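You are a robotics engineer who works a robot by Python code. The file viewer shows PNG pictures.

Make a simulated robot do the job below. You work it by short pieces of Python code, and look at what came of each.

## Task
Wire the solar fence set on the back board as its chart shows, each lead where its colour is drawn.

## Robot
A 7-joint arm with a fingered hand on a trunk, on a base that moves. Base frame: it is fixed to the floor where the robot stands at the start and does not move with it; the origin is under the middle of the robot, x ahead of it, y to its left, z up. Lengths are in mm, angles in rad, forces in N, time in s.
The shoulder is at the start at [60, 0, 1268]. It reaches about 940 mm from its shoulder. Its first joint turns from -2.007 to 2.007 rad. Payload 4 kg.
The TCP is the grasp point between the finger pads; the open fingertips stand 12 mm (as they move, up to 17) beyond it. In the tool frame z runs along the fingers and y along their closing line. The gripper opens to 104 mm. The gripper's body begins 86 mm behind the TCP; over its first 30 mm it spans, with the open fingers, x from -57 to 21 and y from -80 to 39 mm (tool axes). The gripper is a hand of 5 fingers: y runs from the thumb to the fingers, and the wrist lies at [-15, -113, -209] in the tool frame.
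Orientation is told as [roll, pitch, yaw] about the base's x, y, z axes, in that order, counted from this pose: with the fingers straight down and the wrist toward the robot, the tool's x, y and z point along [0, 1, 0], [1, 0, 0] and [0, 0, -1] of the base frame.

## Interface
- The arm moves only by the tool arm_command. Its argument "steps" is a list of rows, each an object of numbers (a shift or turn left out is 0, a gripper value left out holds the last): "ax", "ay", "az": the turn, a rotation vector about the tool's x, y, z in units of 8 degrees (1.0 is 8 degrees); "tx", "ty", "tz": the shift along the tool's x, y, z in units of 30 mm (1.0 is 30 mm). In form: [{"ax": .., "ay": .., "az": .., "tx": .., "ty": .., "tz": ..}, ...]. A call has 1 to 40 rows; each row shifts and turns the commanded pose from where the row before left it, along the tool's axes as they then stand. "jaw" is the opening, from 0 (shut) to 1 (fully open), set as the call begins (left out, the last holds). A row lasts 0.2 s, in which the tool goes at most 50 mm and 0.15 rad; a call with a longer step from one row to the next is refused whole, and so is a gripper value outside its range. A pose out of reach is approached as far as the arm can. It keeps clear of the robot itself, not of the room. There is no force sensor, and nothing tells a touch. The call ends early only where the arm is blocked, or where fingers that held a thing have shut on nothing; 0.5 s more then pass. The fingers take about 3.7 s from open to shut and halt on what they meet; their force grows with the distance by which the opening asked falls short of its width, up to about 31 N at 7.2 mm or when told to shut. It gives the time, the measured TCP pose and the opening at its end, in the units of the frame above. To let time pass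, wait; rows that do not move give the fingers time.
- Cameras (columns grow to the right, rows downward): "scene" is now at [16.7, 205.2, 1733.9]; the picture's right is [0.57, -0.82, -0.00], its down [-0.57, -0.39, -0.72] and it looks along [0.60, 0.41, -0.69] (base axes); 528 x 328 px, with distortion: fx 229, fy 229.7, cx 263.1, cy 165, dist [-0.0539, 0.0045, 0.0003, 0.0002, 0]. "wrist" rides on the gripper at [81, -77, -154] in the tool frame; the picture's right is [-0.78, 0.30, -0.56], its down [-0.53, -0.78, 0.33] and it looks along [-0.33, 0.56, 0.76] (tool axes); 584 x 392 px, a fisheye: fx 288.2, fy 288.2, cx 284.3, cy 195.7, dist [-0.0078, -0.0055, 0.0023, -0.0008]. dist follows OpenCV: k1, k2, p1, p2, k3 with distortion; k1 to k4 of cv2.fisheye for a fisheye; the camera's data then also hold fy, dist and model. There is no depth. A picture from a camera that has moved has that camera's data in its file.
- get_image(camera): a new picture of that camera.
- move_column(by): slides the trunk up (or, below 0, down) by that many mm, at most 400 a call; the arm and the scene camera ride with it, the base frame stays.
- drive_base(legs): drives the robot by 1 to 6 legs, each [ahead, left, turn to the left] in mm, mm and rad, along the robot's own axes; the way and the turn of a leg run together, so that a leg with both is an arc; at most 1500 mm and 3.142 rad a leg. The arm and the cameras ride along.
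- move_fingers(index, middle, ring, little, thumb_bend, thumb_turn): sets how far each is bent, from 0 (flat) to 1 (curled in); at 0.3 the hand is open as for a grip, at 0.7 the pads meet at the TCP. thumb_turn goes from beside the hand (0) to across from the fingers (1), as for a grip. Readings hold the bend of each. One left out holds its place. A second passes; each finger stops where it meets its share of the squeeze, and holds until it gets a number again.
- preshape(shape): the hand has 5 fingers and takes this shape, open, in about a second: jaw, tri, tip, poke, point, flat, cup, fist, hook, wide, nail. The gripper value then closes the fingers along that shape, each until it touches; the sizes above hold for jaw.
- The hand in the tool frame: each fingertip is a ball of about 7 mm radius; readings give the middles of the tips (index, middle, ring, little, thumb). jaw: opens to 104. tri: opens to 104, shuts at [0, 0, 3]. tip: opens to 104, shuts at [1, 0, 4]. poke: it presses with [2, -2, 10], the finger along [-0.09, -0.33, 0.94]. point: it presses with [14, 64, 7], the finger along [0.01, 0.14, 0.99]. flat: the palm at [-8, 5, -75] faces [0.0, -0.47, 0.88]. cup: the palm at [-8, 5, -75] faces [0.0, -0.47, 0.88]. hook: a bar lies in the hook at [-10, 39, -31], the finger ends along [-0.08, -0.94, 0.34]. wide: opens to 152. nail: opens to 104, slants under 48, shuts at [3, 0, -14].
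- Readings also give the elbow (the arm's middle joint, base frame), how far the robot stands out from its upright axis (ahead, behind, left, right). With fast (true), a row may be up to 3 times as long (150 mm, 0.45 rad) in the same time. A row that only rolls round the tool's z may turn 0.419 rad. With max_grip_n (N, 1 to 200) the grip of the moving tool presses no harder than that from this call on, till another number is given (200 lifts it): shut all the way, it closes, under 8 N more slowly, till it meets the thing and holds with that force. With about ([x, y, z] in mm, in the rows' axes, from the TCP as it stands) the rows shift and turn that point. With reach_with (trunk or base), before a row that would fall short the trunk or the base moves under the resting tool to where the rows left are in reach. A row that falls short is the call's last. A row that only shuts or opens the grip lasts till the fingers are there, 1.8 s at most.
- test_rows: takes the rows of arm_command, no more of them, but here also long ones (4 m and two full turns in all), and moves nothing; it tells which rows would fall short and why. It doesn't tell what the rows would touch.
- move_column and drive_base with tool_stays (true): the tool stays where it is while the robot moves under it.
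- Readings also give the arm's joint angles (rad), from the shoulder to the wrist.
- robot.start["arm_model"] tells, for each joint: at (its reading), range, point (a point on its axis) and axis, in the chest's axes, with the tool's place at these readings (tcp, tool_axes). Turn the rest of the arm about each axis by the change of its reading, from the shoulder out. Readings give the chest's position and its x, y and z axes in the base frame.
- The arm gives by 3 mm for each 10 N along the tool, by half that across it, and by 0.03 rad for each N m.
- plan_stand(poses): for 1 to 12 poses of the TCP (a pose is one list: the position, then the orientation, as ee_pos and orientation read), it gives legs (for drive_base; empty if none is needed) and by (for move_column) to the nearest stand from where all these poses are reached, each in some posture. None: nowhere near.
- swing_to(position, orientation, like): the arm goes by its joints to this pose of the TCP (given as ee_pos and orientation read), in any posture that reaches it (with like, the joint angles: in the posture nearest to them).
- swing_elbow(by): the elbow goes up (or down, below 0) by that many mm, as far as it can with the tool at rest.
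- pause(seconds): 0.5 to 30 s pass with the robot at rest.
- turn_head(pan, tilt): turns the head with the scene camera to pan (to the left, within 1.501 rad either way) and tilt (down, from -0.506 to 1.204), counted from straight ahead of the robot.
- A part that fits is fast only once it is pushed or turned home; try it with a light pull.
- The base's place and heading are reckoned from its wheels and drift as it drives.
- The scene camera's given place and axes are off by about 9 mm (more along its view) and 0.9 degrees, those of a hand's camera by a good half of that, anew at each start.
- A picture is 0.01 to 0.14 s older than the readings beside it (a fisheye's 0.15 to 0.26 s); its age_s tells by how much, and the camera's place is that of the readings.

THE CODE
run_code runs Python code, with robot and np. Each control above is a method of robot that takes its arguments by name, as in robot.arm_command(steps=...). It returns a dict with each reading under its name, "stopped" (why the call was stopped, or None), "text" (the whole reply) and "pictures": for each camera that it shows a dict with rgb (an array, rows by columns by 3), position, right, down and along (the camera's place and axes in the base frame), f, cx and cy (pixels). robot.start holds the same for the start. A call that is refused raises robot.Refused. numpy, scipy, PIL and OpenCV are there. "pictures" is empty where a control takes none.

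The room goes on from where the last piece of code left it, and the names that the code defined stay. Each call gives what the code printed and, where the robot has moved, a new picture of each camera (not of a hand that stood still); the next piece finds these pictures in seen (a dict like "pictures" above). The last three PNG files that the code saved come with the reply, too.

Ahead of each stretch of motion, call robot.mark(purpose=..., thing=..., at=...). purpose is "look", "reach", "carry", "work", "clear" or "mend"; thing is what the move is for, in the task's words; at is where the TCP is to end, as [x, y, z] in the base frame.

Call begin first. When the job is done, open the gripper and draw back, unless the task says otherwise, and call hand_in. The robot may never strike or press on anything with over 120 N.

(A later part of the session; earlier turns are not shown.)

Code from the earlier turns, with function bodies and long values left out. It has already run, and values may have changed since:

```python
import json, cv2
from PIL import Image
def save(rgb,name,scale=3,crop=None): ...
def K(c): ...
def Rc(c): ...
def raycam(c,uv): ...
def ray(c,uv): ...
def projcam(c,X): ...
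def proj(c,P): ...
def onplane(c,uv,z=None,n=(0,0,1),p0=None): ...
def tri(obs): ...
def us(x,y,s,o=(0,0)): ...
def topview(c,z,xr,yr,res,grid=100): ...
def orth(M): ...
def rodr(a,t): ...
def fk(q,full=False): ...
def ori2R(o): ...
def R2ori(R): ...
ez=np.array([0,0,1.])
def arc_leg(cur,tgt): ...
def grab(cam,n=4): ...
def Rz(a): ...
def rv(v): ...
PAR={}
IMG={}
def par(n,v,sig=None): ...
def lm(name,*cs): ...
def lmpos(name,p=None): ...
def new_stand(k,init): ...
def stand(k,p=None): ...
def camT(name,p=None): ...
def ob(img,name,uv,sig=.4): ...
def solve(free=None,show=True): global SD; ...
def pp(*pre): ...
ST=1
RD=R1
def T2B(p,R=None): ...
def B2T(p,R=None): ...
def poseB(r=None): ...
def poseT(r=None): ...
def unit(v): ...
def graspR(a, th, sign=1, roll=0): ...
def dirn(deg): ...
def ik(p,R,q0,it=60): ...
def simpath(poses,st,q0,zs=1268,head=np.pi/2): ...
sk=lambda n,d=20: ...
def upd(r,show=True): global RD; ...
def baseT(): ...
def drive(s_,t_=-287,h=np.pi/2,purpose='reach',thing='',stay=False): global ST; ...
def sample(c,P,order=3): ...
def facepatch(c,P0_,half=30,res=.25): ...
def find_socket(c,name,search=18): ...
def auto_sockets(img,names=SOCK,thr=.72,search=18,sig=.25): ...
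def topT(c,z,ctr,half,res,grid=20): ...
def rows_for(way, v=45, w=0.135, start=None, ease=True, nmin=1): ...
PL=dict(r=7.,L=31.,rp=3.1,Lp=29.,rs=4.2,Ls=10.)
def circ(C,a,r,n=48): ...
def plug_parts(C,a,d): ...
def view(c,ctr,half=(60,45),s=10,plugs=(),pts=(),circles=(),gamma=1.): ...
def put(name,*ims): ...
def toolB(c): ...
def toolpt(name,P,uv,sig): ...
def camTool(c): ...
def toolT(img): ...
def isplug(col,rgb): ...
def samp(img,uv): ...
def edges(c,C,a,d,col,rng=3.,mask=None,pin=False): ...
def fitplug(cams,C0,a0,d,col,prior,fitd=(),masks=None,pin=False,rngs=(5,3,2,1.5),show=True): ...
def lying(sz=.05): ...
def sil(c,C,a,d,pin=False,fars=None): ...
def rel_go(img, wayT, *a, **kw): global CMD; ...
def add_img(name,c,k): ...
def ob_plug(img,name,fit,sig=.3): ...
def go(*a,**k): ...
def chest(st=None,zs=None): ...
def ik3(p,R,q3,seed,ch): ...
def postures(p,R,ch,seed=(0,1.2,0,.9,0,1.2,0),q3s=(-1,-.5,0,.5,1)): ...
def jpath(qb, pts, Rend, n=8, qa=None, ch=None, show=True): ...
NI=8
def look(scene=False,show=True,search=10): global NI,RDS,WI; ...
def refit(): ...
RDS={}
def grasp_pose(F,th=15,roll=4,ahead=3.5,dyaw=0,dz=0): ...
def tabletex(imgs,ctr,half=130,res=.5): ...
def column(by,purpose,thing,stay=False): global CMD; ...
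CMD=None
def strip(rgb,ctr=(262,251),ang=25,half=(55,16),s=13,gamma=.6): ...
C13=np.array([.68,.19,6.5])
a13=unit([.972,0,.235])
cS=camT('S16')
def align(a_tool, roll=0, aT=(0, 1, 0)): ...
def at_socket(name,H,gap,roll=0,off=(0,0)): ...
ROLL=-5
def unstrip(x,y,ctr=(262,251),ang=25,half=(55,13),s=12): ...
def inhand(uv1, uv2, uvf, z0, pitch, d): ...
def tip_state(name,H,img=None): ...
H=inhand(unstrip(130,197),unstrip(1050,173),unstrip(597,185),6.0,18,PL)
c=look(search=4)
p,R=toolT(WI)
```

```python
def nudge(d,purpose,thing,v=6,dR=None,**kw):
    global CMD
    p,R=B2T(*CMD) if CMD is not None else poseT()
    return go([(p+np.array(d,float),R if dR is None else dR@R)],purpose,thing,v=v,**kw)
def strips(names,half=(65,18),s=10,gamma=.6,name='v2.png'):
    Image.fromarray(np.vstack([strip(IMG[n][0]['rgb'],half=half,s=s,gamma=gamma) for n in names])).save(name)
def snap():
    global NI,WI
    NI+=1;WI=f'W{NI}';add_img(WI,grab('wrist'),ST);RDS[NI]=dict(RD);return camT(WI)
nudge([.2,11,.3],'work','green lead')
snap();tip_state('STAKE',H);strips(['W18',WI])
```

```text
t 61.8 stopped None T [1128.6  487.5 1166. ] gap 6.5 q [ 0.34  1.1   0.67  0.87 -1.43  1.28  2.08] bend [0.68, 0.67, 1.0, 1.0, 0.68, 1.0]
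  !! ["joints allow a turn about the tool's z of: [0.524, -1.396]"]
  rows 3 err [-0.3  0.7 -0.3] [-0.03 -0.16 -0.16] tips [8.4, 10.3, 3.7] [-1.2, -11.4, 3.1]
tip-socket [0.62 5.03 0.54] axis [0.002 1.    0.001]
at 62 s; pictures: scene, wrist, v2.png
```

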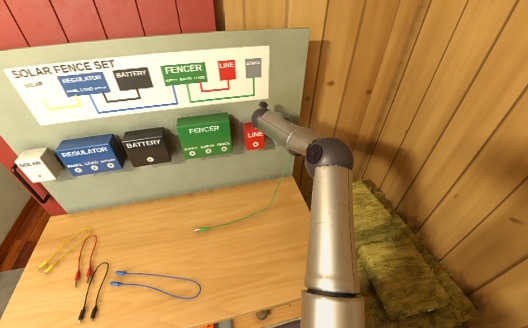

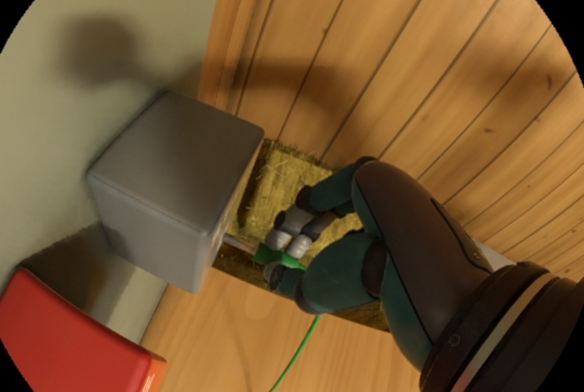

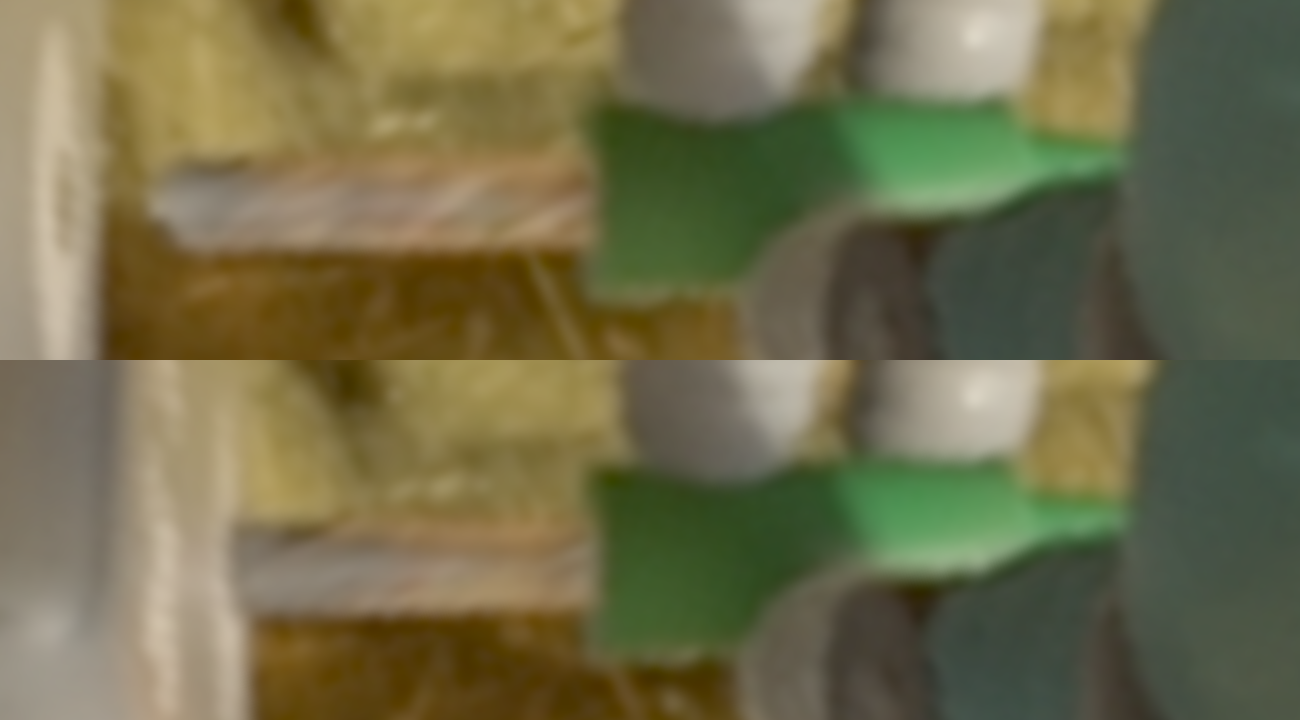

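```python
nudge([0,18,0],'work','green lead')
snap();tip_state('STAKE',H);strips(['W19',WI])
```

```text
t 63.4 stopped None T [1129.8  500.9 1167.7] gap 6.5 q [ 0.3   1.15  0.66  0.74 -1.42  1.3   2.01] bend [0.7, 0.67, 1.0, 1.0, 0.68, 1.0]
  !! ["joints allow a turn about the tool's z of: [0.349, -1.396]"]
  rows 5 err [ 0.9 -3.9  1.4] [-0.21 -0.27 -0.46] tips [8.2, 7.2, 2.9] [-5.1, -11.0, 3.3]
tip-socket [ 1.61 17.55  1.66] axis [ 0.006  1.    -0.003]
at 63 s; pictures: scene, wrist, v2.png
```

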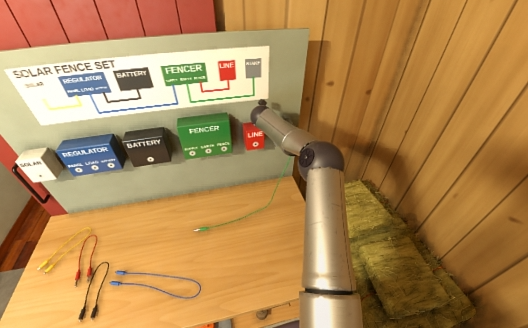

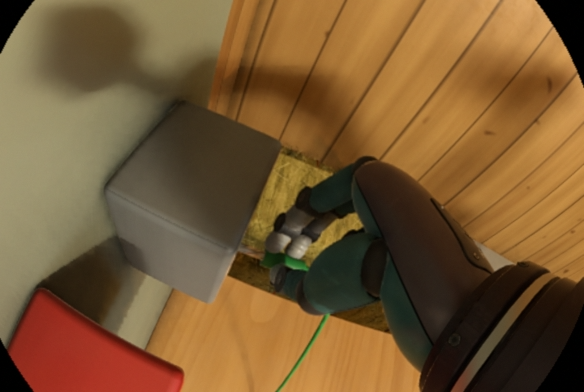

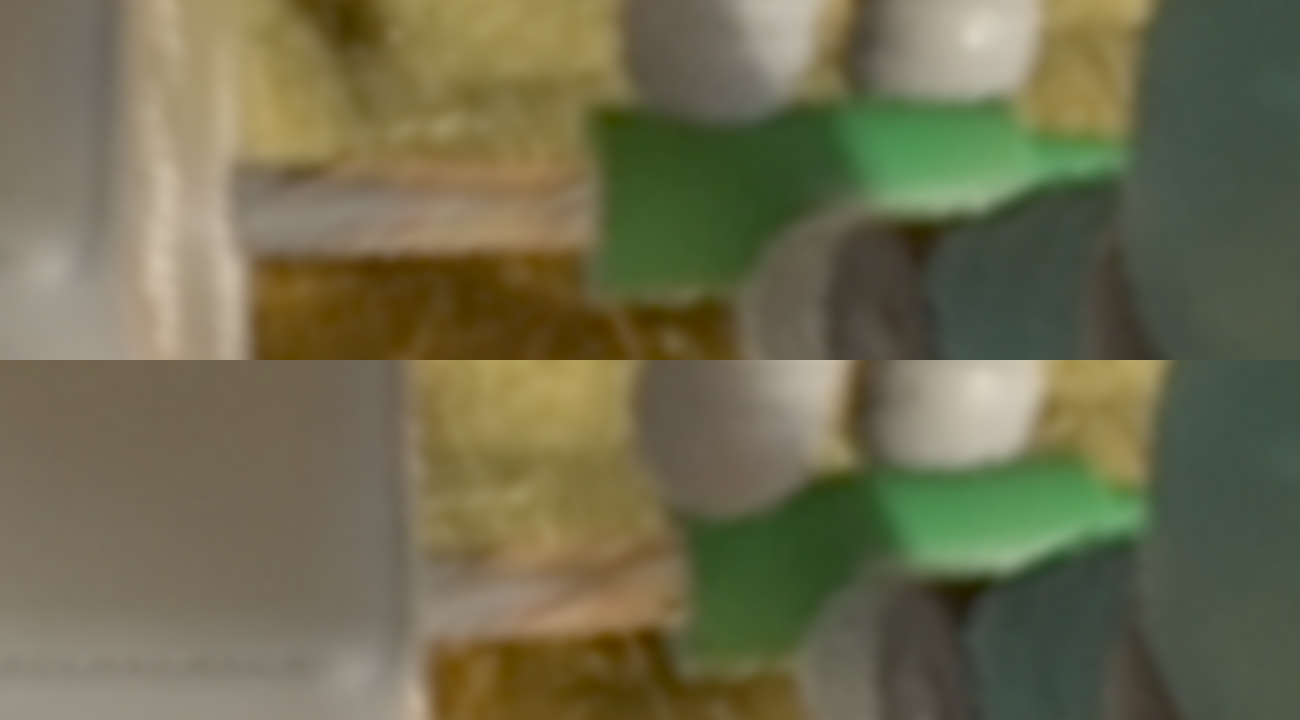

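```python
nudge([-1.5,-7,-.5],'work','green lead',v=4)
snap();tip_state('STAKE',H);strips(['W20',WI]);print(RD['fingertips'])
```

```text
t 64.5 stopped None T [1127.6  498.9 1170. ] gap 7.7 q [ 0.31  1.14  0.69  0.78 -1.45  1.3   2.04] bend [0.71, 0.68, 0.99, 1.0, 0.68, 1.0]
  !! ["joints allow a turn about the tool's z of: [0.349, -1.396]"]
  rows 3 err [0.2 1.1 4.2] [ 0.19 -0.33 -0.02] tips [8.3, 6.5, 1.5] [1.9, -6.5, 1.5]
tip-socket [-1.24 17.42  4.3 ] axis [0.    1.    0.003]
[[8.3, 6.5, 1.5], [-10.0, 11.0, 2.7], [-24.8, -5.8, -62.0], [-36.2, -7.8, -67.1], [1.9, -6.5, 1.5]]
at 65 s; pictures: scene, wrist, v2.png
```

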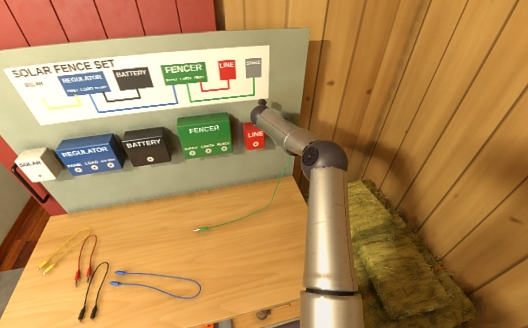

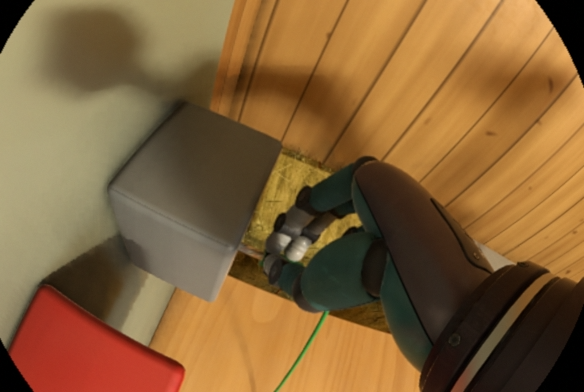

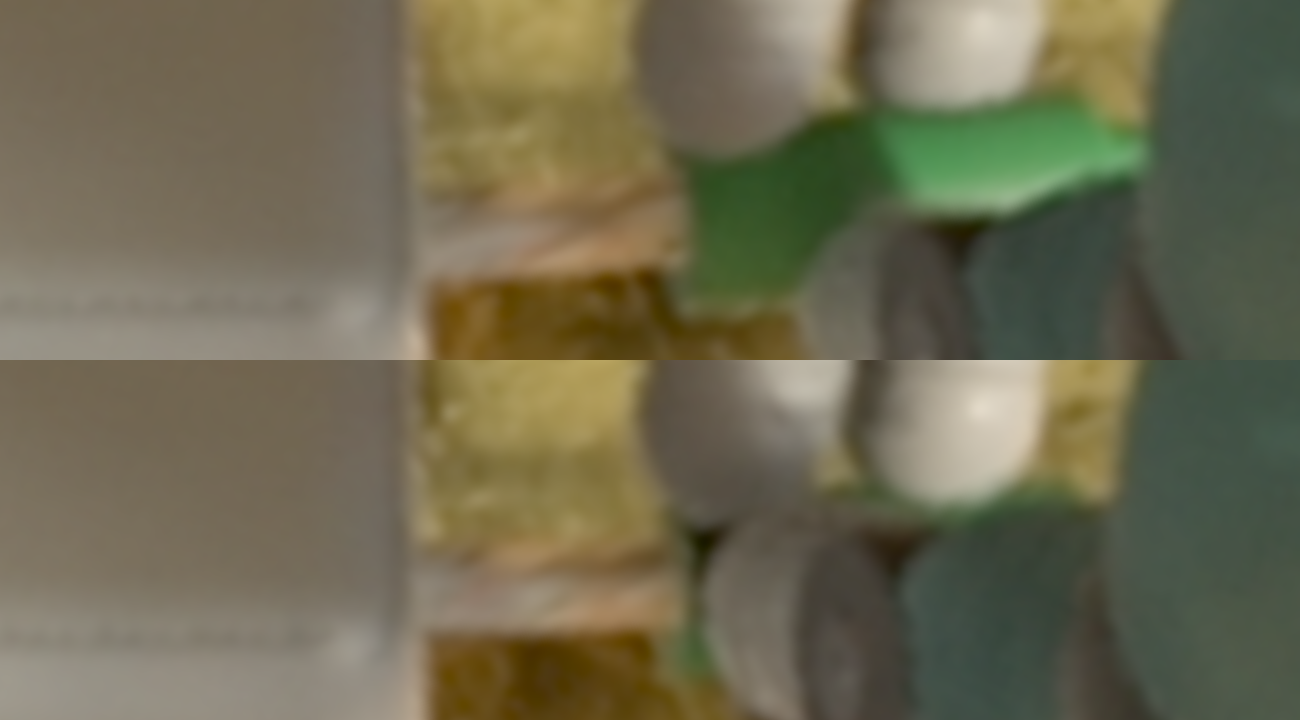

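```python
robot.mark(purpose='mend',thing='green lead',at=list(map(float,CMD[0])))
upd(robot.arm_command(steps=[{}],jaw=.25))
c=snap();tip_state('STAKE',H);p,R=toolT(WI)
def seated(name,d,out=0): return lmpos(name)-np.array([0,out+d['L']/2,0]),np.array([0,1.,0]),d
put('v.png',view(c,(275,250),(60,45),10,[seated('STAKE',PL,18)],gamma=.8))
print(camT('TC')['position'],R.T@(seated('STAKE',PL,18)[0]-p))
```

```text
t 65.9 stopped None T [1128.2  497.1 1164.9] gap 26.4 q [ 0.32  1.14  0.69  0.79 -1.45  1.3   2.04] bend [0.61, 0.6, 0.95, 0.96, 0.6, 1.0]
  !! ["joints allow a turn about the tool's z of: [0.349, -1.396]"]
tip-socket [-1.07 16.43 -0.1 ] axis [0.002 1.    0.001]
[  84.944  -74.851 -160.897] [-3.312  0.237  4.862]
at 66 s; pictures: scene, wrist, v.png
```

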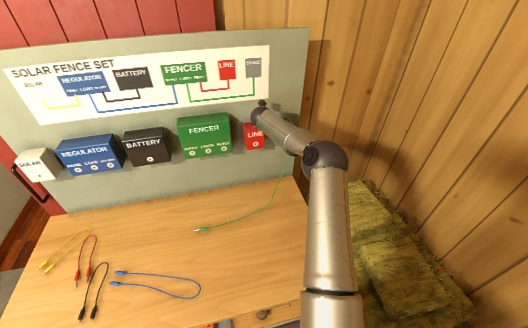

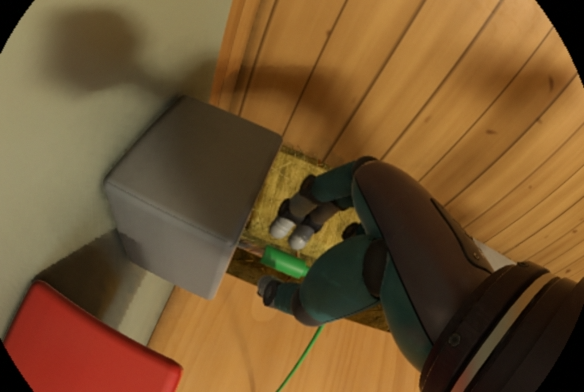

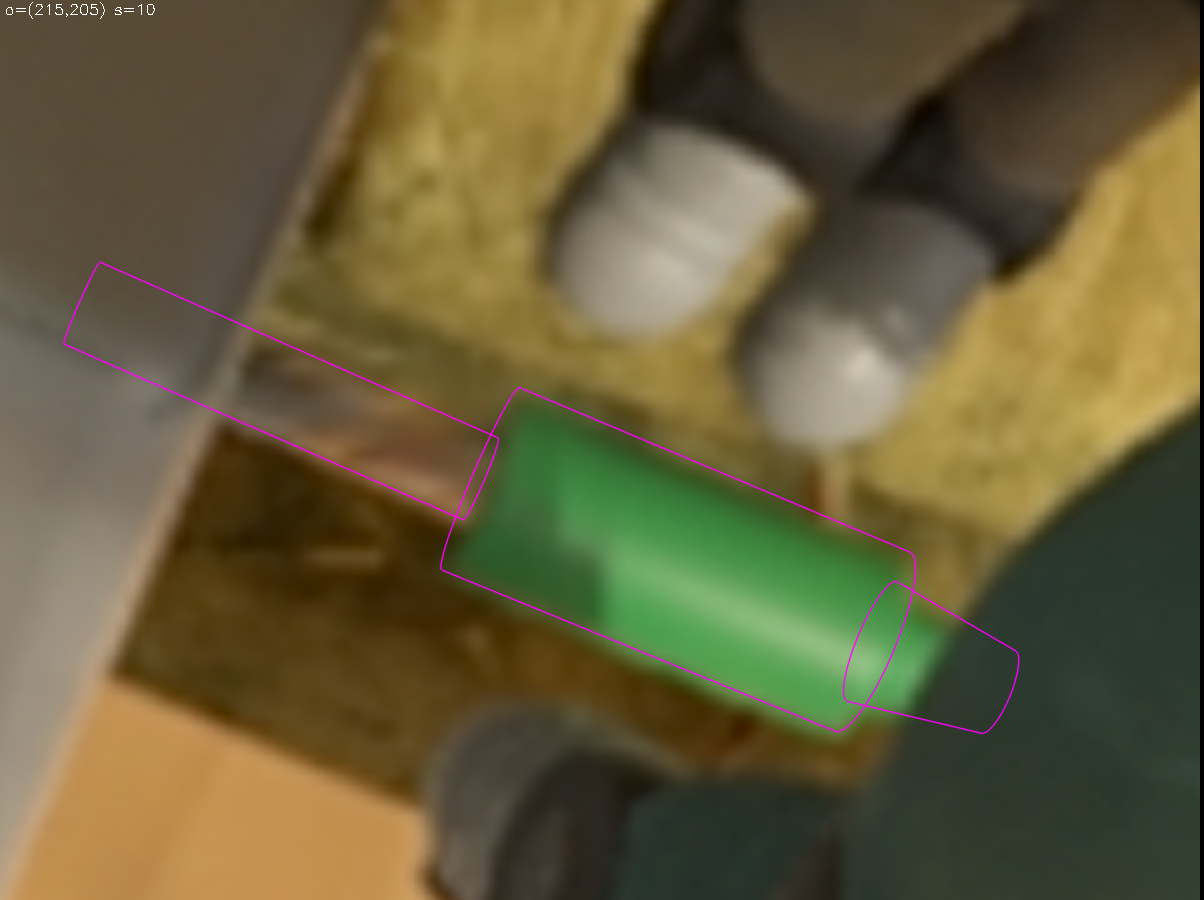

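```python
def th2a(t): return np.array([np.cos(np.radians(t)),0,np.sin(np.radians(t))])
Hd=(np.array([5.5,-.4,2.]),th2a(16),PL)
rel_go(WI,[at_socket('STAKE',Hd,-11,ROLL,(-.3,-.5))],'mend','green lead',v=6)
r=upd(robot.arm_command(steps=[{}],jaw=0,max_grip_n=28));print(r['fingertips'])
snap();tip_state('STAKE',Hd);Wa=WI
nudge([0,9,0],'work','green lead',v=4)
snap();tip_state('STAKE',Hd);strips([Wa,WI]);print(RD['fingertips'])
```

```text
t 66.9 stopped None T [1128.8  489.6 1159.1] gap 26.4 q [ 0.33  1.13  0.7   0.81 -1.43  1.31  2.01] bend [0.61, 0.6, 0.95, 0.96, 0.6, 1.0]
  !! ["joints allow a turn about the tool's z of: [0.349, -1.396]"]
  rows 3 err [ 0.5 -0.2 -1.1] [-0.19  0.36  0.36] tips [9.0, 19.7, 4.2] [0.1, -22.2, 2.6]
t 68.5 stopped None T [1130.1  487.  1158.9] gap 7.9 q [ 0.33  1.13  0.7   0.82 -1.43  1.31  2.02] bend [0.66, 0.7, 0.99, 1.0, 0.67, 1.0]
  !! ["joints allow a turn about the tool's z of: [0.349, -1.396]"]
[[8.6, 12.2, 4.4], [-10.4, 7.2, 3.1], [-25.0, -7.4, -62.3], [-35.8, -6.3, -67.2], [2.3, -8.9, 1.7]]
tip-socket [ 0.34  7.38 -2.06] axis [-0.002  1.    -0.005]
t 69.9 stopped None T [1129.1  496.4 1152.1] gap 5.4 q [ 0.31  1.17  0.69  0.75 -1.42  1.32  1.99] bend [0.71, 0.72, 1.0, 1.0, 0.68, 1.0]
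  !! ["joints allow a turn about the tool's z of: [0.349, -1.396]"]
  rows 4 err [ 0.8 -2.3 -8.1] [-0.64  0.53 -0.08] tips [3.6, 6.0, 2.2] [-5.0, -5.2, 0.2]
tip-socket [-0.13 17.48 -8.16] axis [-0.002  1.    -0.009]
[[3.6, 6.0, 2.2], [-7.8, 2.0, 1.2], [-25.0, -2.9, -65.9], [-36.9, -6.2, -70.3], [-5.0, -5.2, 0.2]]
at 70 s; pictures: scene, wrist, v2.png
```

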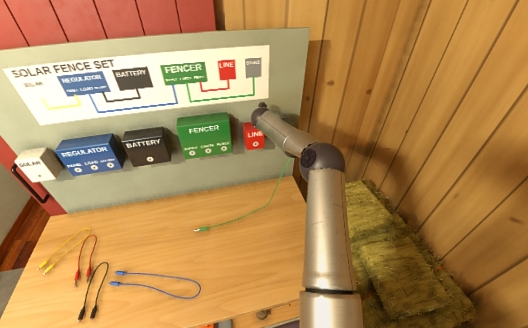

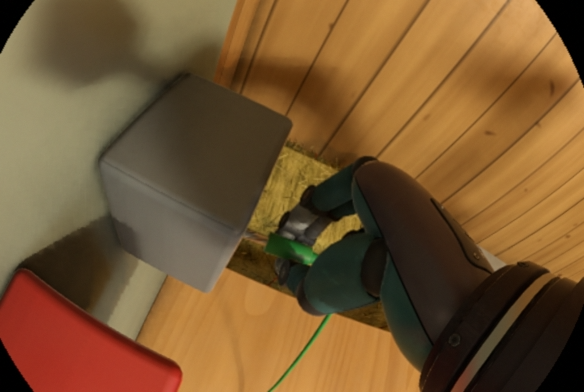

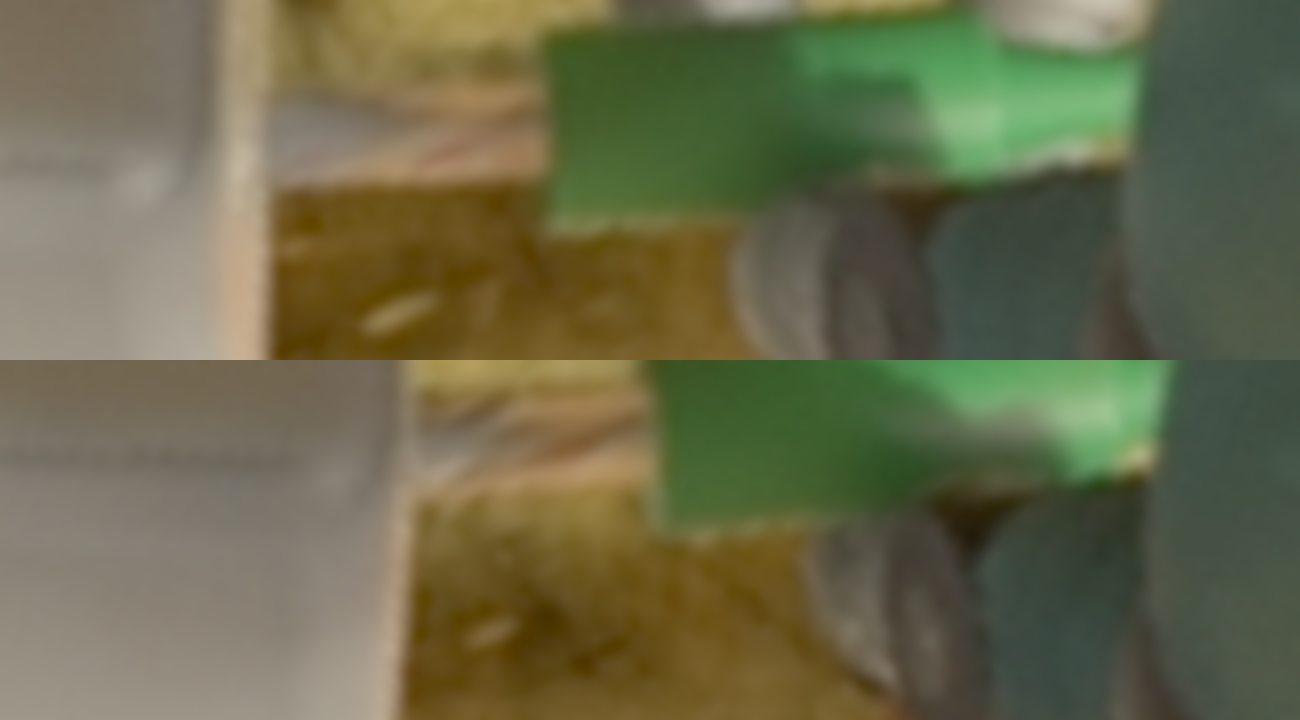

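```python
robot.mark(purpose='mend',thing='green lead',at=list(map(float,CMD[0])))
upd(robot.arm_command(steps=[{}],jaw=.22))
c=snap();tip_state('STAKE',Hd);p,R=toolT(WI)
def fit_seated(c,name,col,d,out0):
    C0,a0,_=seated(name,d,out0)
    F=fitplug([c],C0,a0,d,col,lambda C,a:np.r_[(C-C0)/[1.5,20,.3],(a-a0)/[.05,1,.01]]);print('  out by',round(PAR['Tface']-F[0][1]-d['L']/2,1),'off',(F[0]-C0)[[0,2]].round(1));return F
F=fit_seated(c,'STAKE','green',PL,15.5)
put('v.png',view(c,(275,250),(60,45),10,[F],gamma=.8))
print(R.T@(F[0]-p),R.T@F[1],B2T(CMD[0]))
```

```text
t 71.3 stopped None T [1129.   498.6 1158.5] gap 23.1 q [ 0.3   1.16  0.69  0.74 -1.43  1.32  1.98] bend [0.61, 0.61, 0.96, 0.97, 0.61, 1.0]
  !! ["joints allow a turn about the tool's z of: [0.349, -1.396]"]
tip-socket [-1.32 19.62 -1.53] axis [-0.005  1.    -0.002]
fit [1126.83  499.09 1160.29] [0.051 0.999 0.002] yaw 87.1 {} n [26] rms px 0.52 prior [-1.   0.   0.1  1.  -0.   0.2]
  out by 15.5 off [-1.4  0. ]
[ 1.016 -0.649 -0.839] [0.96  0.057 0.276] [1128.327  498.724 1160.192]
at 71 s; pictures: scene, wrist, v.png
```

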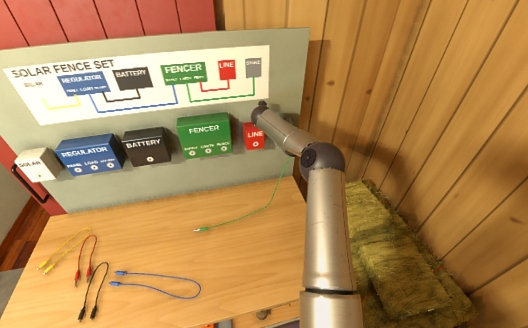

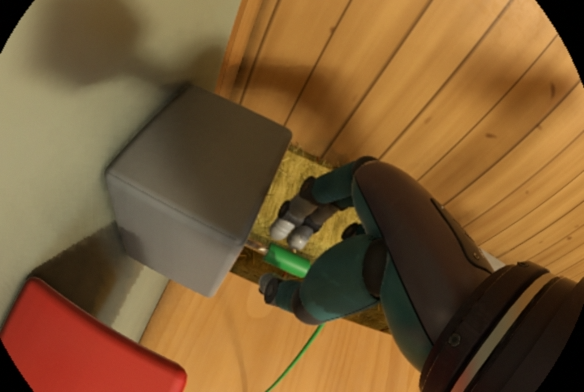

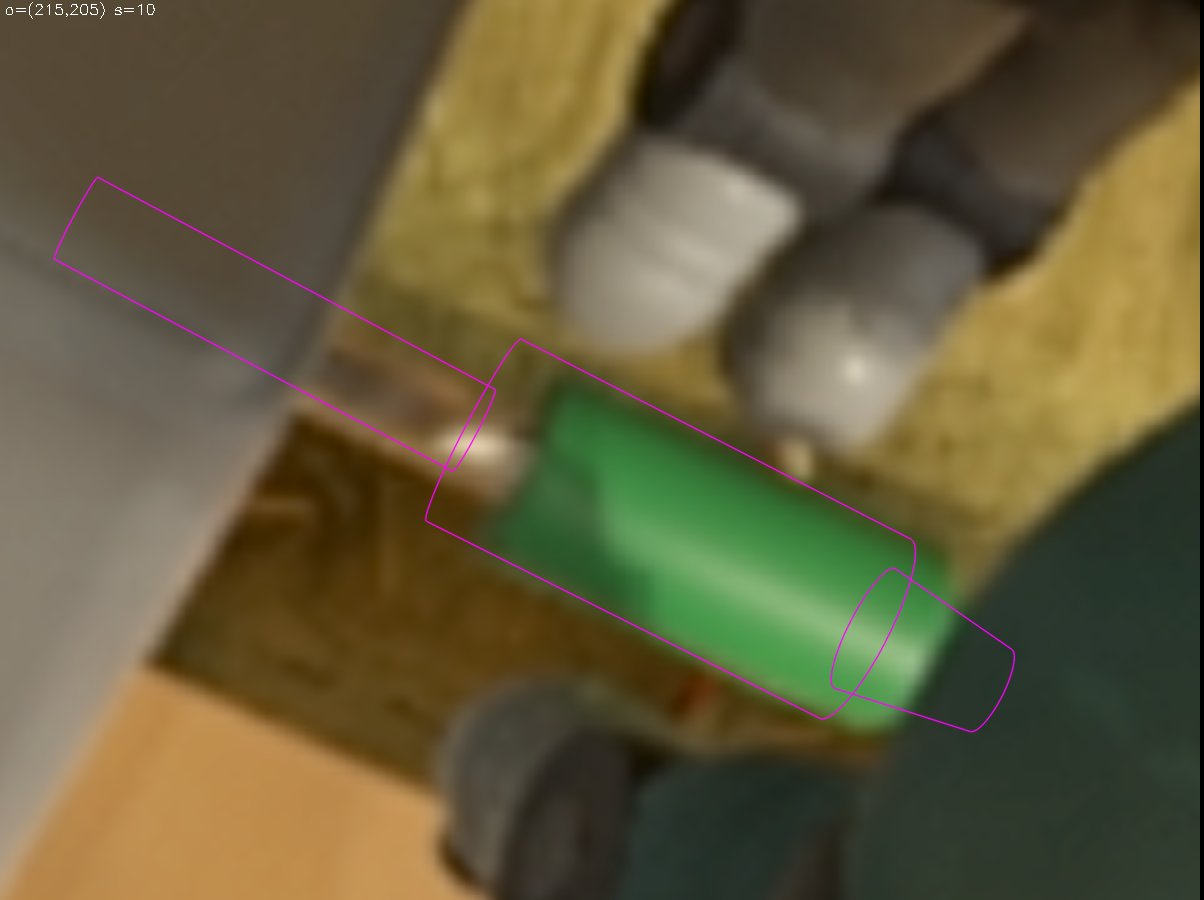

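```python
F=fit_seated(c,'STAKE','green',PL,20)
Hc=(np.array([1.2,-.4,3.7]),th2a(15),PL)
out=PAR['Tface']-F[0][1]-15
rel_go(WI,[at_socket('STAKE',Hc,out-30,ROLL,(-.6,-1.3))],'mend','green lead',v=6)
r=upd(robot.arm_command(steps=[{}],jaw=0,max_grip_n=8));print(r['fingertips'])
snap();tip_state('STAKE',Hc);Wa=WI
pc_,Rc_=B2T(*CMD)
go([(pc_+[.5,1,1.],Rc_),(pc_+[.6,7,1.2],Rc_)],'work','green lead',v=2.5)
c=snap();tip_state('STAKE',Hc);strips([Wa,WI]);print(RD['fingertips'])
```

```text
fit [1126.71  495.25 1160.19] [ 0.023  1.    -0.001] yaw 88.7 {} n [39] rms px 0.56 prior [-1.   0.  -0.2  0.5 -0.  -0.1]
  out by 19.3 off [-1.6 -0.1]
t 72.2 stopped None T [1129.   493.5 1163.2] gap 23.1 q [ 0.3   1.15  0.69  0.75 -1.42  1.34  1.98] bend [0.61, 0.61, 0.95, 0.96, 0.61, 1.0]
  !! ["joints allow a turn about the tool's z of: [0.349, -2.793]"]
  rows 2 err [1.2 0.4 1. ] [ 0.24  0.07 -0.06] tips [9.0, 18.8, 4.2] [0.0, -20.0, 3.2]
t 74.3 stopped None T [1128.8  493.3 1163. ] gap 10.3 q [ 0.3   1.15  0.69  0.75 -1.42  1.34  1.98] bend [0.68, 0.68, 1.0, 1.0, 0.66, 1.0]
  !! ["joints allow a turn about the tool's z of: [0.349, -2.793]"]
[[7.8, 11.1, 3.2], [-9.1, 11.2, 4.1], [-25.1, -6.5, -65.2], [-36.0, -7.5, -69.4], [-0.3, -13.6, 2.8]]
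tip-socket [-0.06 10.55 -0.14] axis [-0.     1.     0.003]
t 75.8 stopped None T [1131.1  496.2 1163. ] gap 9.7 q [ 0.29  1.17  0.68  0.7  -1.42  1.35  1.95] bend [0.69, 0.68, 1.0, 1.0, 0.66, 1.0]
  !! ["joints allow a turn about the tool's z of: [0.349, -2.618]"]
  rows 5 err [ 2.7 -3.9 -0.4] [-0.16  0.02 -0.32] tips [8.5, 9.5, 3.3] [-1.8, -13.8, 2.9]
tip-socket [ 2.8  15.59  0.75] axis [ 0.003  1.    -0.002]
[[8.5, 9.5, 3.3], [-9.3, 10.1, 3.0], [-25.0, -3.9, -65.0], [-36.9, -5.6, -71.7], [-1.8, -13.8, 2.9]]
at 76 s; pictures: scene, wrist, v2.png
```

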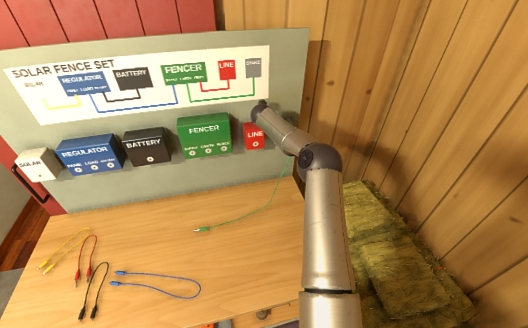

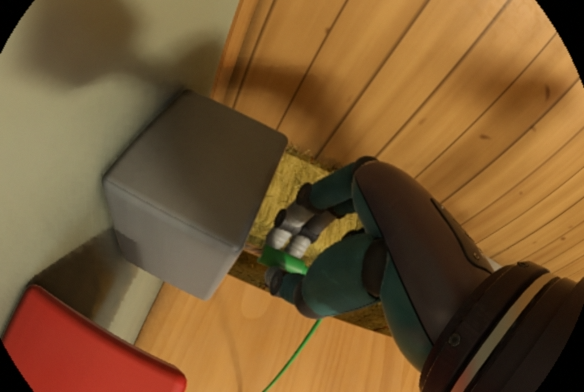

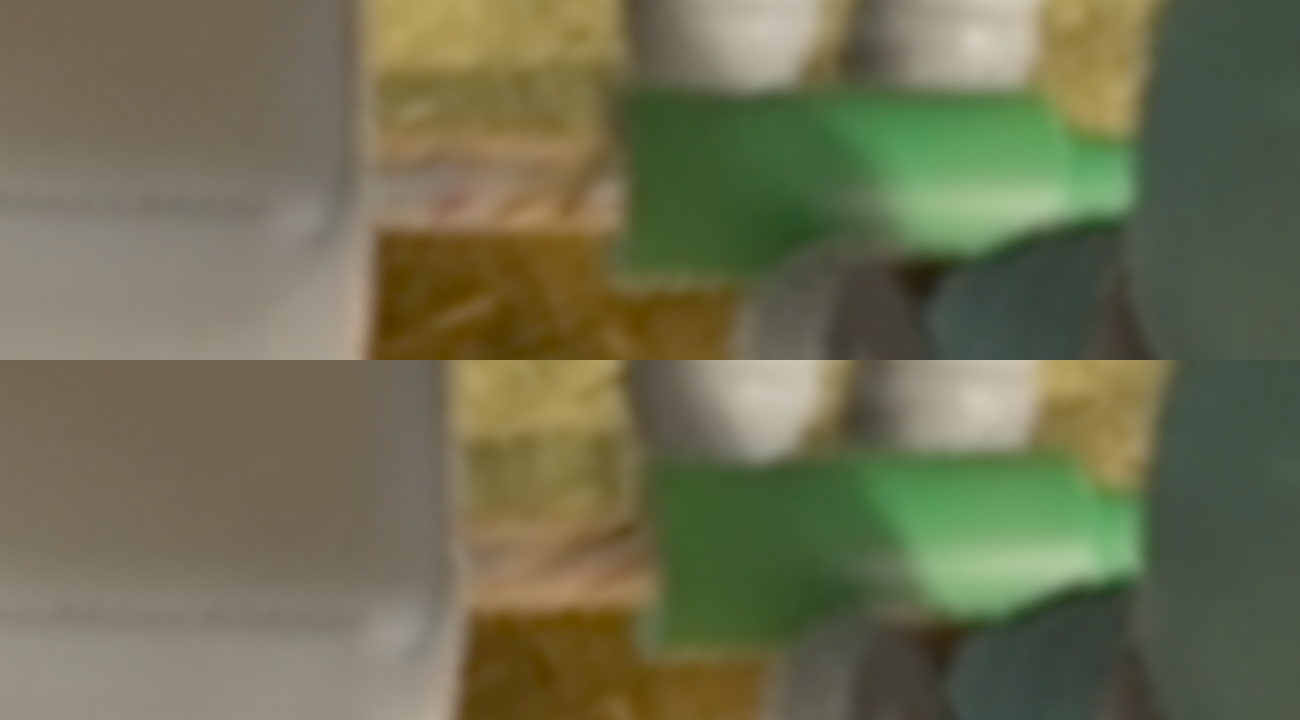

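```python
Wa=WI
nudge([-.5,-10.5,0],'work','green lead',v=3)
c=snap();tip_state('STAKE',Hc);strips(['W26',Wa,WI],half=(65,15));print(RD['fingertips'])
ims=[]
for im,ns in(('W8',['SUPPLY','EARTH','FENCE']),('W15',['SUPPLY','EARTH','FENCE']),('W16',['STAKE']),('W17',['STAKE']),('W2',['BAT'])):
    for n in ns: ims.append(np.clip(facepatch(camT(im),lmpos(n),16,.2)[0],0,255).astype(np.uint8))
put('v.png',*ims)
```

```text
t 77.2 stopped None T [1129.6  489.  1163.3] gap 10.3 q [ 0.31  1.13  0.68  0.78 -1.41  1.33  1.99] bend [0.68, 0.68, 1.0, 1.0, 0.65, 1.0]
  !! ["joints allow a turn about the tool's z of: [0.349, -2.793]"]
  rows 5 err [ 1.7 -0.6 -0.1] [-0.22 -0.04 -0.22] tips [8.7, 10.9, 2.5] [1.1, -14.6, 3.5]
tip-socket [1.55 6.31 0.49] axis [0. 1. 0.]
[[8.7, 10.9, 2.5], [-7.9, 10.1, 3.2], [-25.0, -3.9, -65.0], [-36.9, -5.6, -71.7], [1.1, -14.6, 3.5]]
at 77 s; pictures: scene, wrist, v2.png, v.png
```

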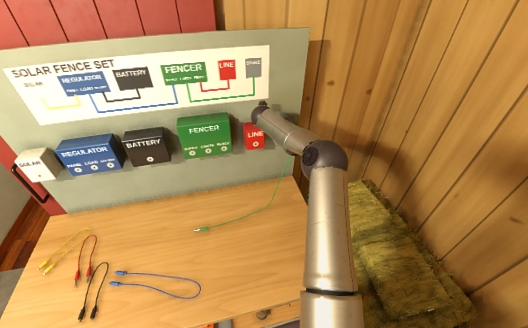

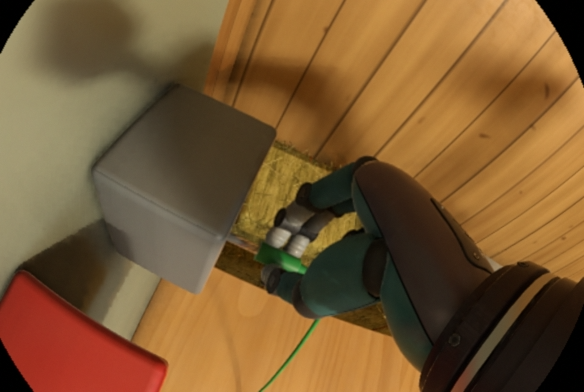

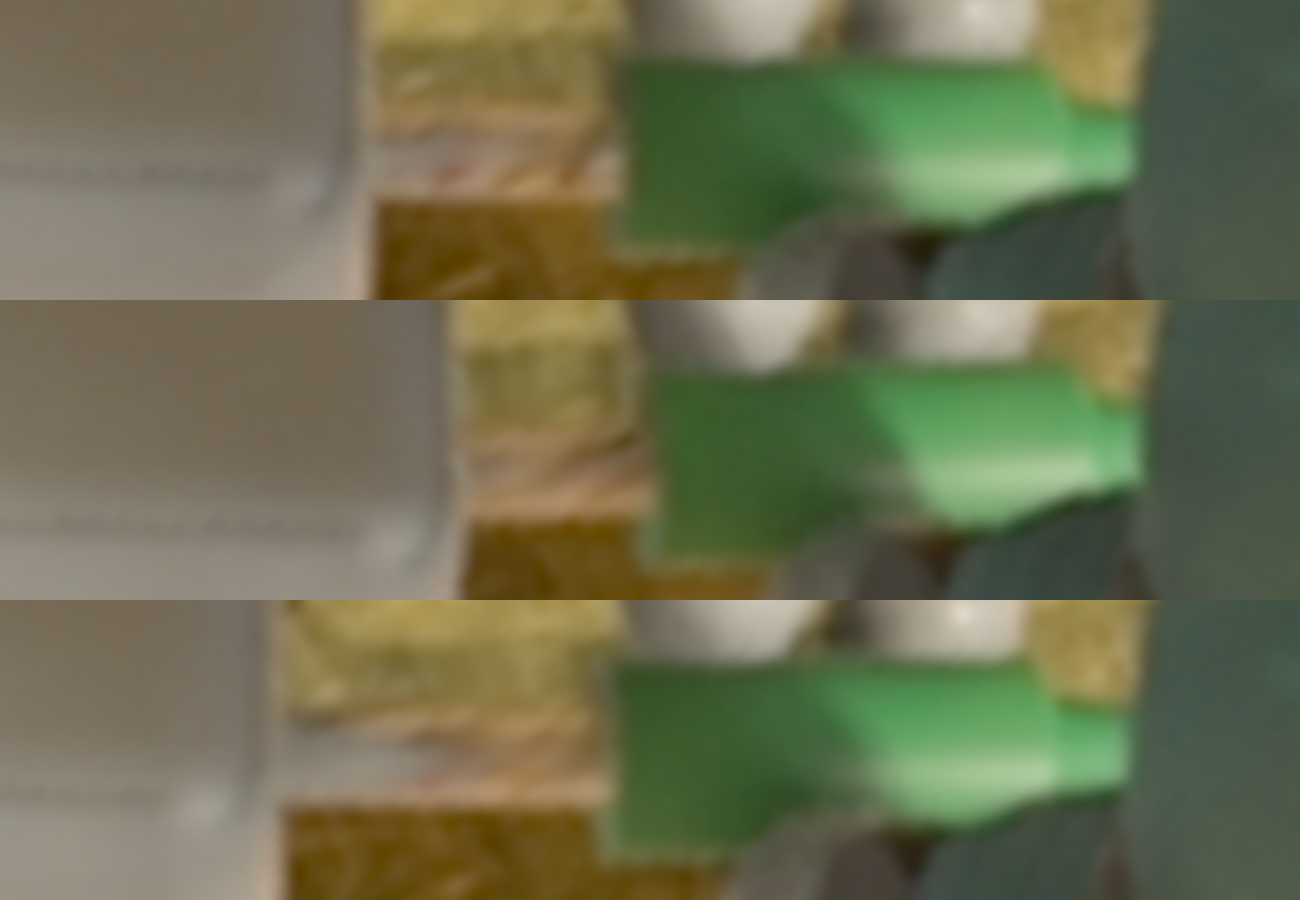

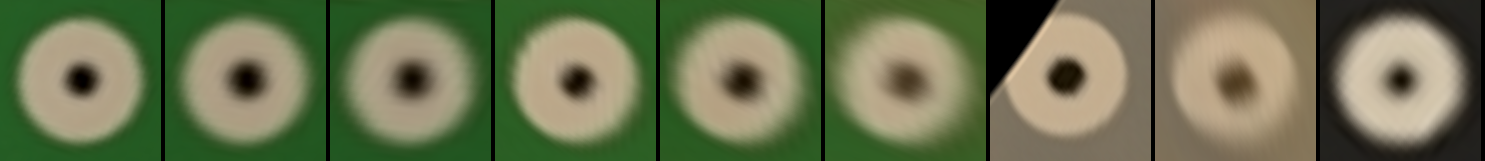

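```python
Wa=WI
nudge([-1.2,4,0],'work','green lead',v=2,jaw=0,max_grip_n=20)
snap();tip_state('STAKE',Hc);Wb=WI;print(RD['fingertips'])
nudge([-1.5,7,0],'work','green lead',v=3)
snap();tip_state('STAKE',Hc);strips([Wa,Wb,WI],half=(65,15));print(RD['fingertips'])
```

```text
t 78.3 stopped None T [1129.9  492.5 1164.4] gap 8.1 q [ 0.3   1.14  0.68  0.75 -1.41  1.34  1.98] bend [0.68, 0.68, 1.0, 1.0, 0.65, 1.0]
  !! ["joints allow a turn about the tool's z of: [0.349, -2.793]"]
  rows 4 err [ 3.2 -1.1  1. ] [-0.22 -0.04 -0.22] tips [9.2, 10.8, 3.2] [1.0, -13.0, 3.6]
tip-socket [1.14 9.   1.3 ] axis [ 0.001  1.    -0.001]
[[9.2, 10.8, 3.2], [-5.2, 10.3, 3.7], [-25.0, -3.9, -65.0], [-37.2, -6.4, -69.1], [1.0, -13.0, 3.6]]
t 79.5 stopped None T [1127.7  499.1 1163.5] gap 8.4 q [ 0.28  1.17  0.68  0.7  -1.41  1.35  1.95] bend [0.68, 0.69, 1.0, 1.0, 0.66, 1.0]
  !! ["joints allow a turn about the tool's z of: [0.349, -2.618]"]
  rows 4 err [ 2.5 -1.5  0.1] [-0.16 -0.16 -0.15] tips [9.2, 10.8, 3.2] [-0.2, -12.9, 2.5]
tip-socket [-0.1  17.93  0.67] axis [ 0.003  1.    -0.   ]
[[9.2, 10.8, 3.2], [-9.7, 9.2, 3.1], [-25.0, -3.9, -65.0], [-37.1, -6.1, -71.2], [-0.2, -12.9, 2.5]]
at 79 s; pictures: scene, wrist, v2.png
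```

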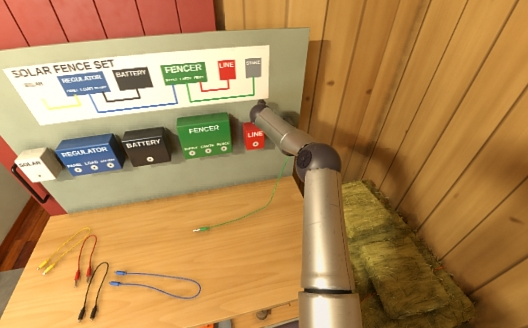

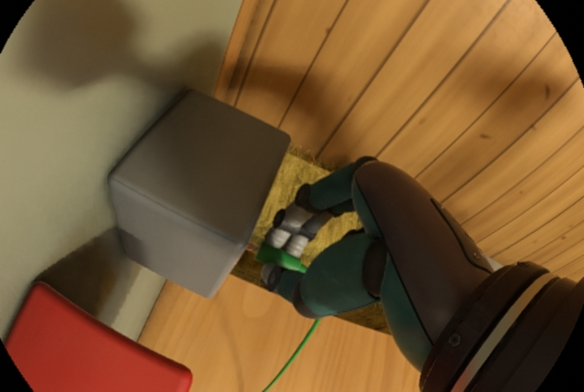

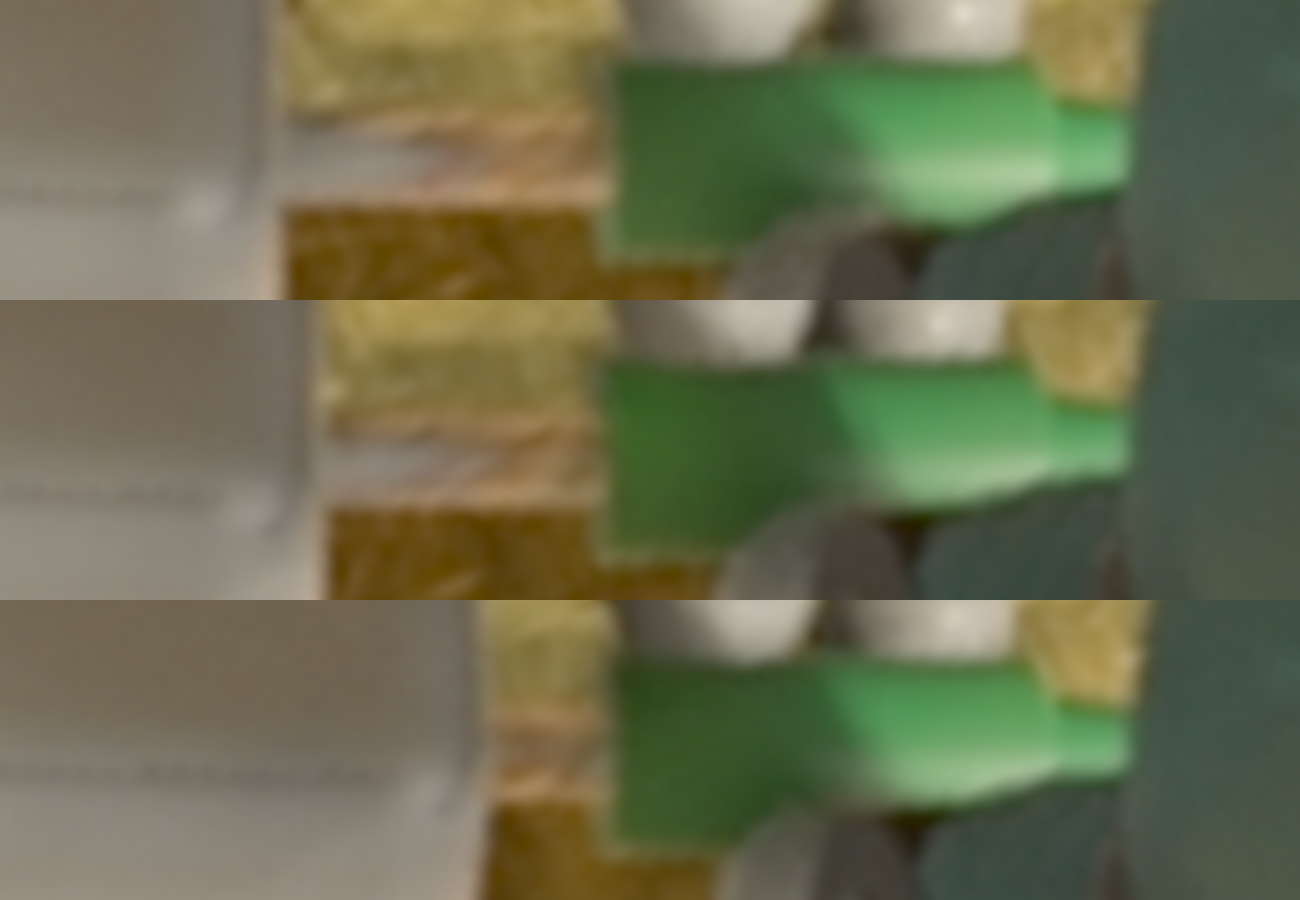

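```python
Wa=WI
nudge([-.5,8,-.2],'work','green lead',v=3)
snap();tip_state('STAKE',Hc);Wb=WI;print(RD['fingertips'])
nudge([0,7,0],'work','green lead',v=3)
snap();tip_state('STAKE',Hc);strips([Wa,Wb,WI],half=(65,15));print(RD['fingertips'])
```

```text
t 80.7 stopped None T [1128.3  504.5 1162.7] gap 8.5 q [ 0.26  1.2   0.67  0.62 -1.41  1.36  1.92] bend [0.68, 0.68, 1.0, 1.0, 0.66, 1.0]
  !! ["joints allow a turn about the tool's z of: [0.175, -2.618]"]
  rows 4 err [ 3.7 -4.1 -0.5] [-0.33 -0.1  -0.51] tips [9.2, 10.8, 3.2] [-1.0, -13.0, 3.5]
tip-socket [-1.09 22.05  0.12] axis [ 0.006  1.    -0.004]
[[9.2, 10.8, 3.2], [-9.7, 9.2, 3.1], [-25.0, -3.9, -65.0], [-37.1, -6.1, -71.2], [-1.0, -13.0, 3.5]]
t 81.9 stopped None T [1127.1  512.2 1163.1] gap 8.5 q [ 0.24  1.23  0.67  0.55 -1.4   1.36  1.88] bend [0.68, 0.68, 1.0, 1.0, 0.66, 1.0]
  !! ["joints allow a turn about the tool's z of: [0.175, -2.618]"]
  rows 4 err [ 2.5 -3.4 -0.1] [-0.33 -0.1  -0.28] tips [9.2, 10.8, 3.2] [-1.0, -13.0, 3.5]
tip-socket [ 0.55 30.52 -0.04] axis [ 0.005  1.    -0.003]
[[9.2, 10.8, 3.2], [-9.7, 9.2, 3.1], [-25.0, -3.9, -65.0], [-37.1, -6.1, -71.2], [-1.0, -13.0, 3.5]]
at 82 s; pictures: scene, wrist, v2.png
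```

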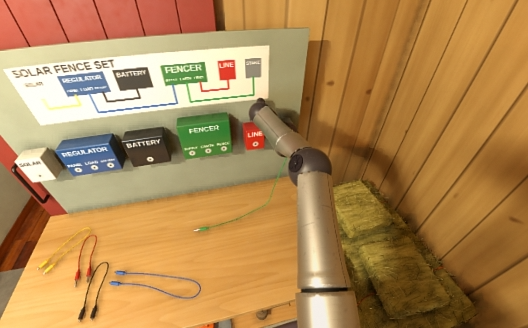

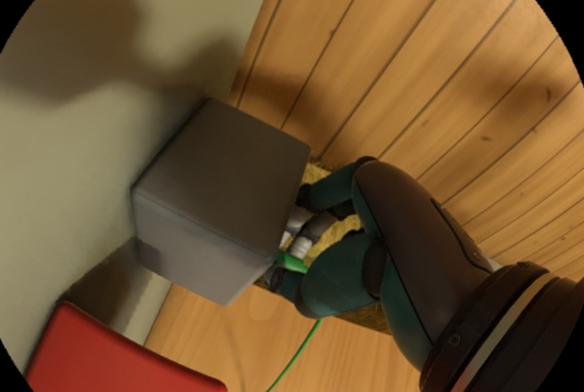

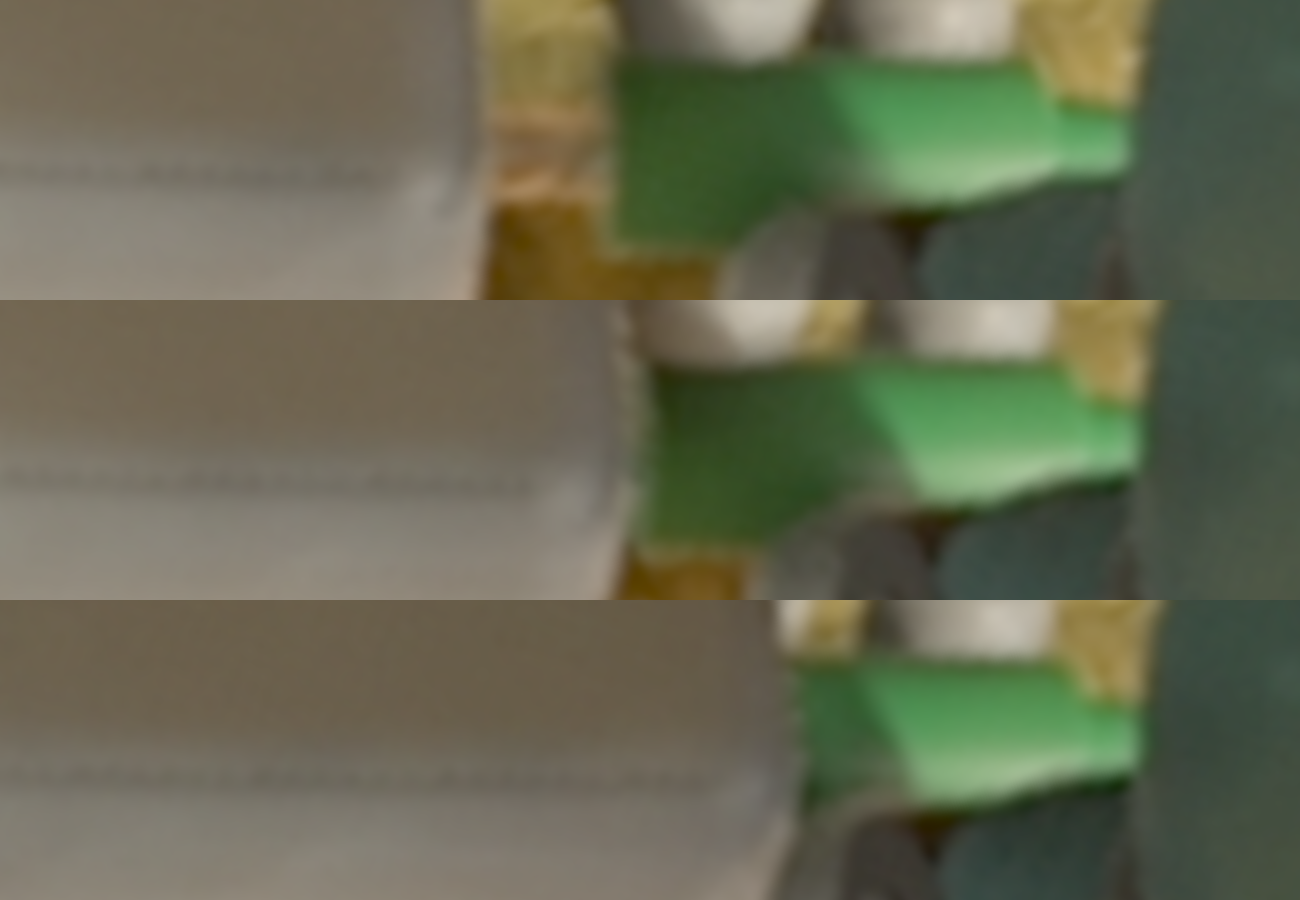

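```python
Wa=WI
nudge([0,5,0],'work','green lead',v=2.5)
snap();tip_state('STAKE',Hc);strips([Wa,WI],half=(65,15));print(RD['fingertips'])
```

```text
t 83.0 stopped None T [1128.7  514.2 1163.9] gap 8.4 q [ 0.22  1.25  0.66  0.51 -1.4   1.37  1.86] bend [0.69, 0.69, 1.0, 1.0, 0.66, 1.0]
  !! ["joints allow a turn about the tool's z of: [0.175, -2.443]"]
  rows 4 err [ 4.1 -6.4  0.7] [-0.39 -0.1  -0.57] tips [9.2, 10.8, 3.2] [-1.0, -13.0, 3.5]
tip-socket [ 0.52 32.25  0.86] axis [ 0.009  1.    -0.008]
[[9.2, 10.8, 3.2], [-9.7, 9.2, 3.1], [-25.0, -3.9, -65.0], [-37.1, -6.1, -71.2], [-1.0, -13.0, 3.5]]
at 83 s; pictures: scene, wrist, v2.png
```

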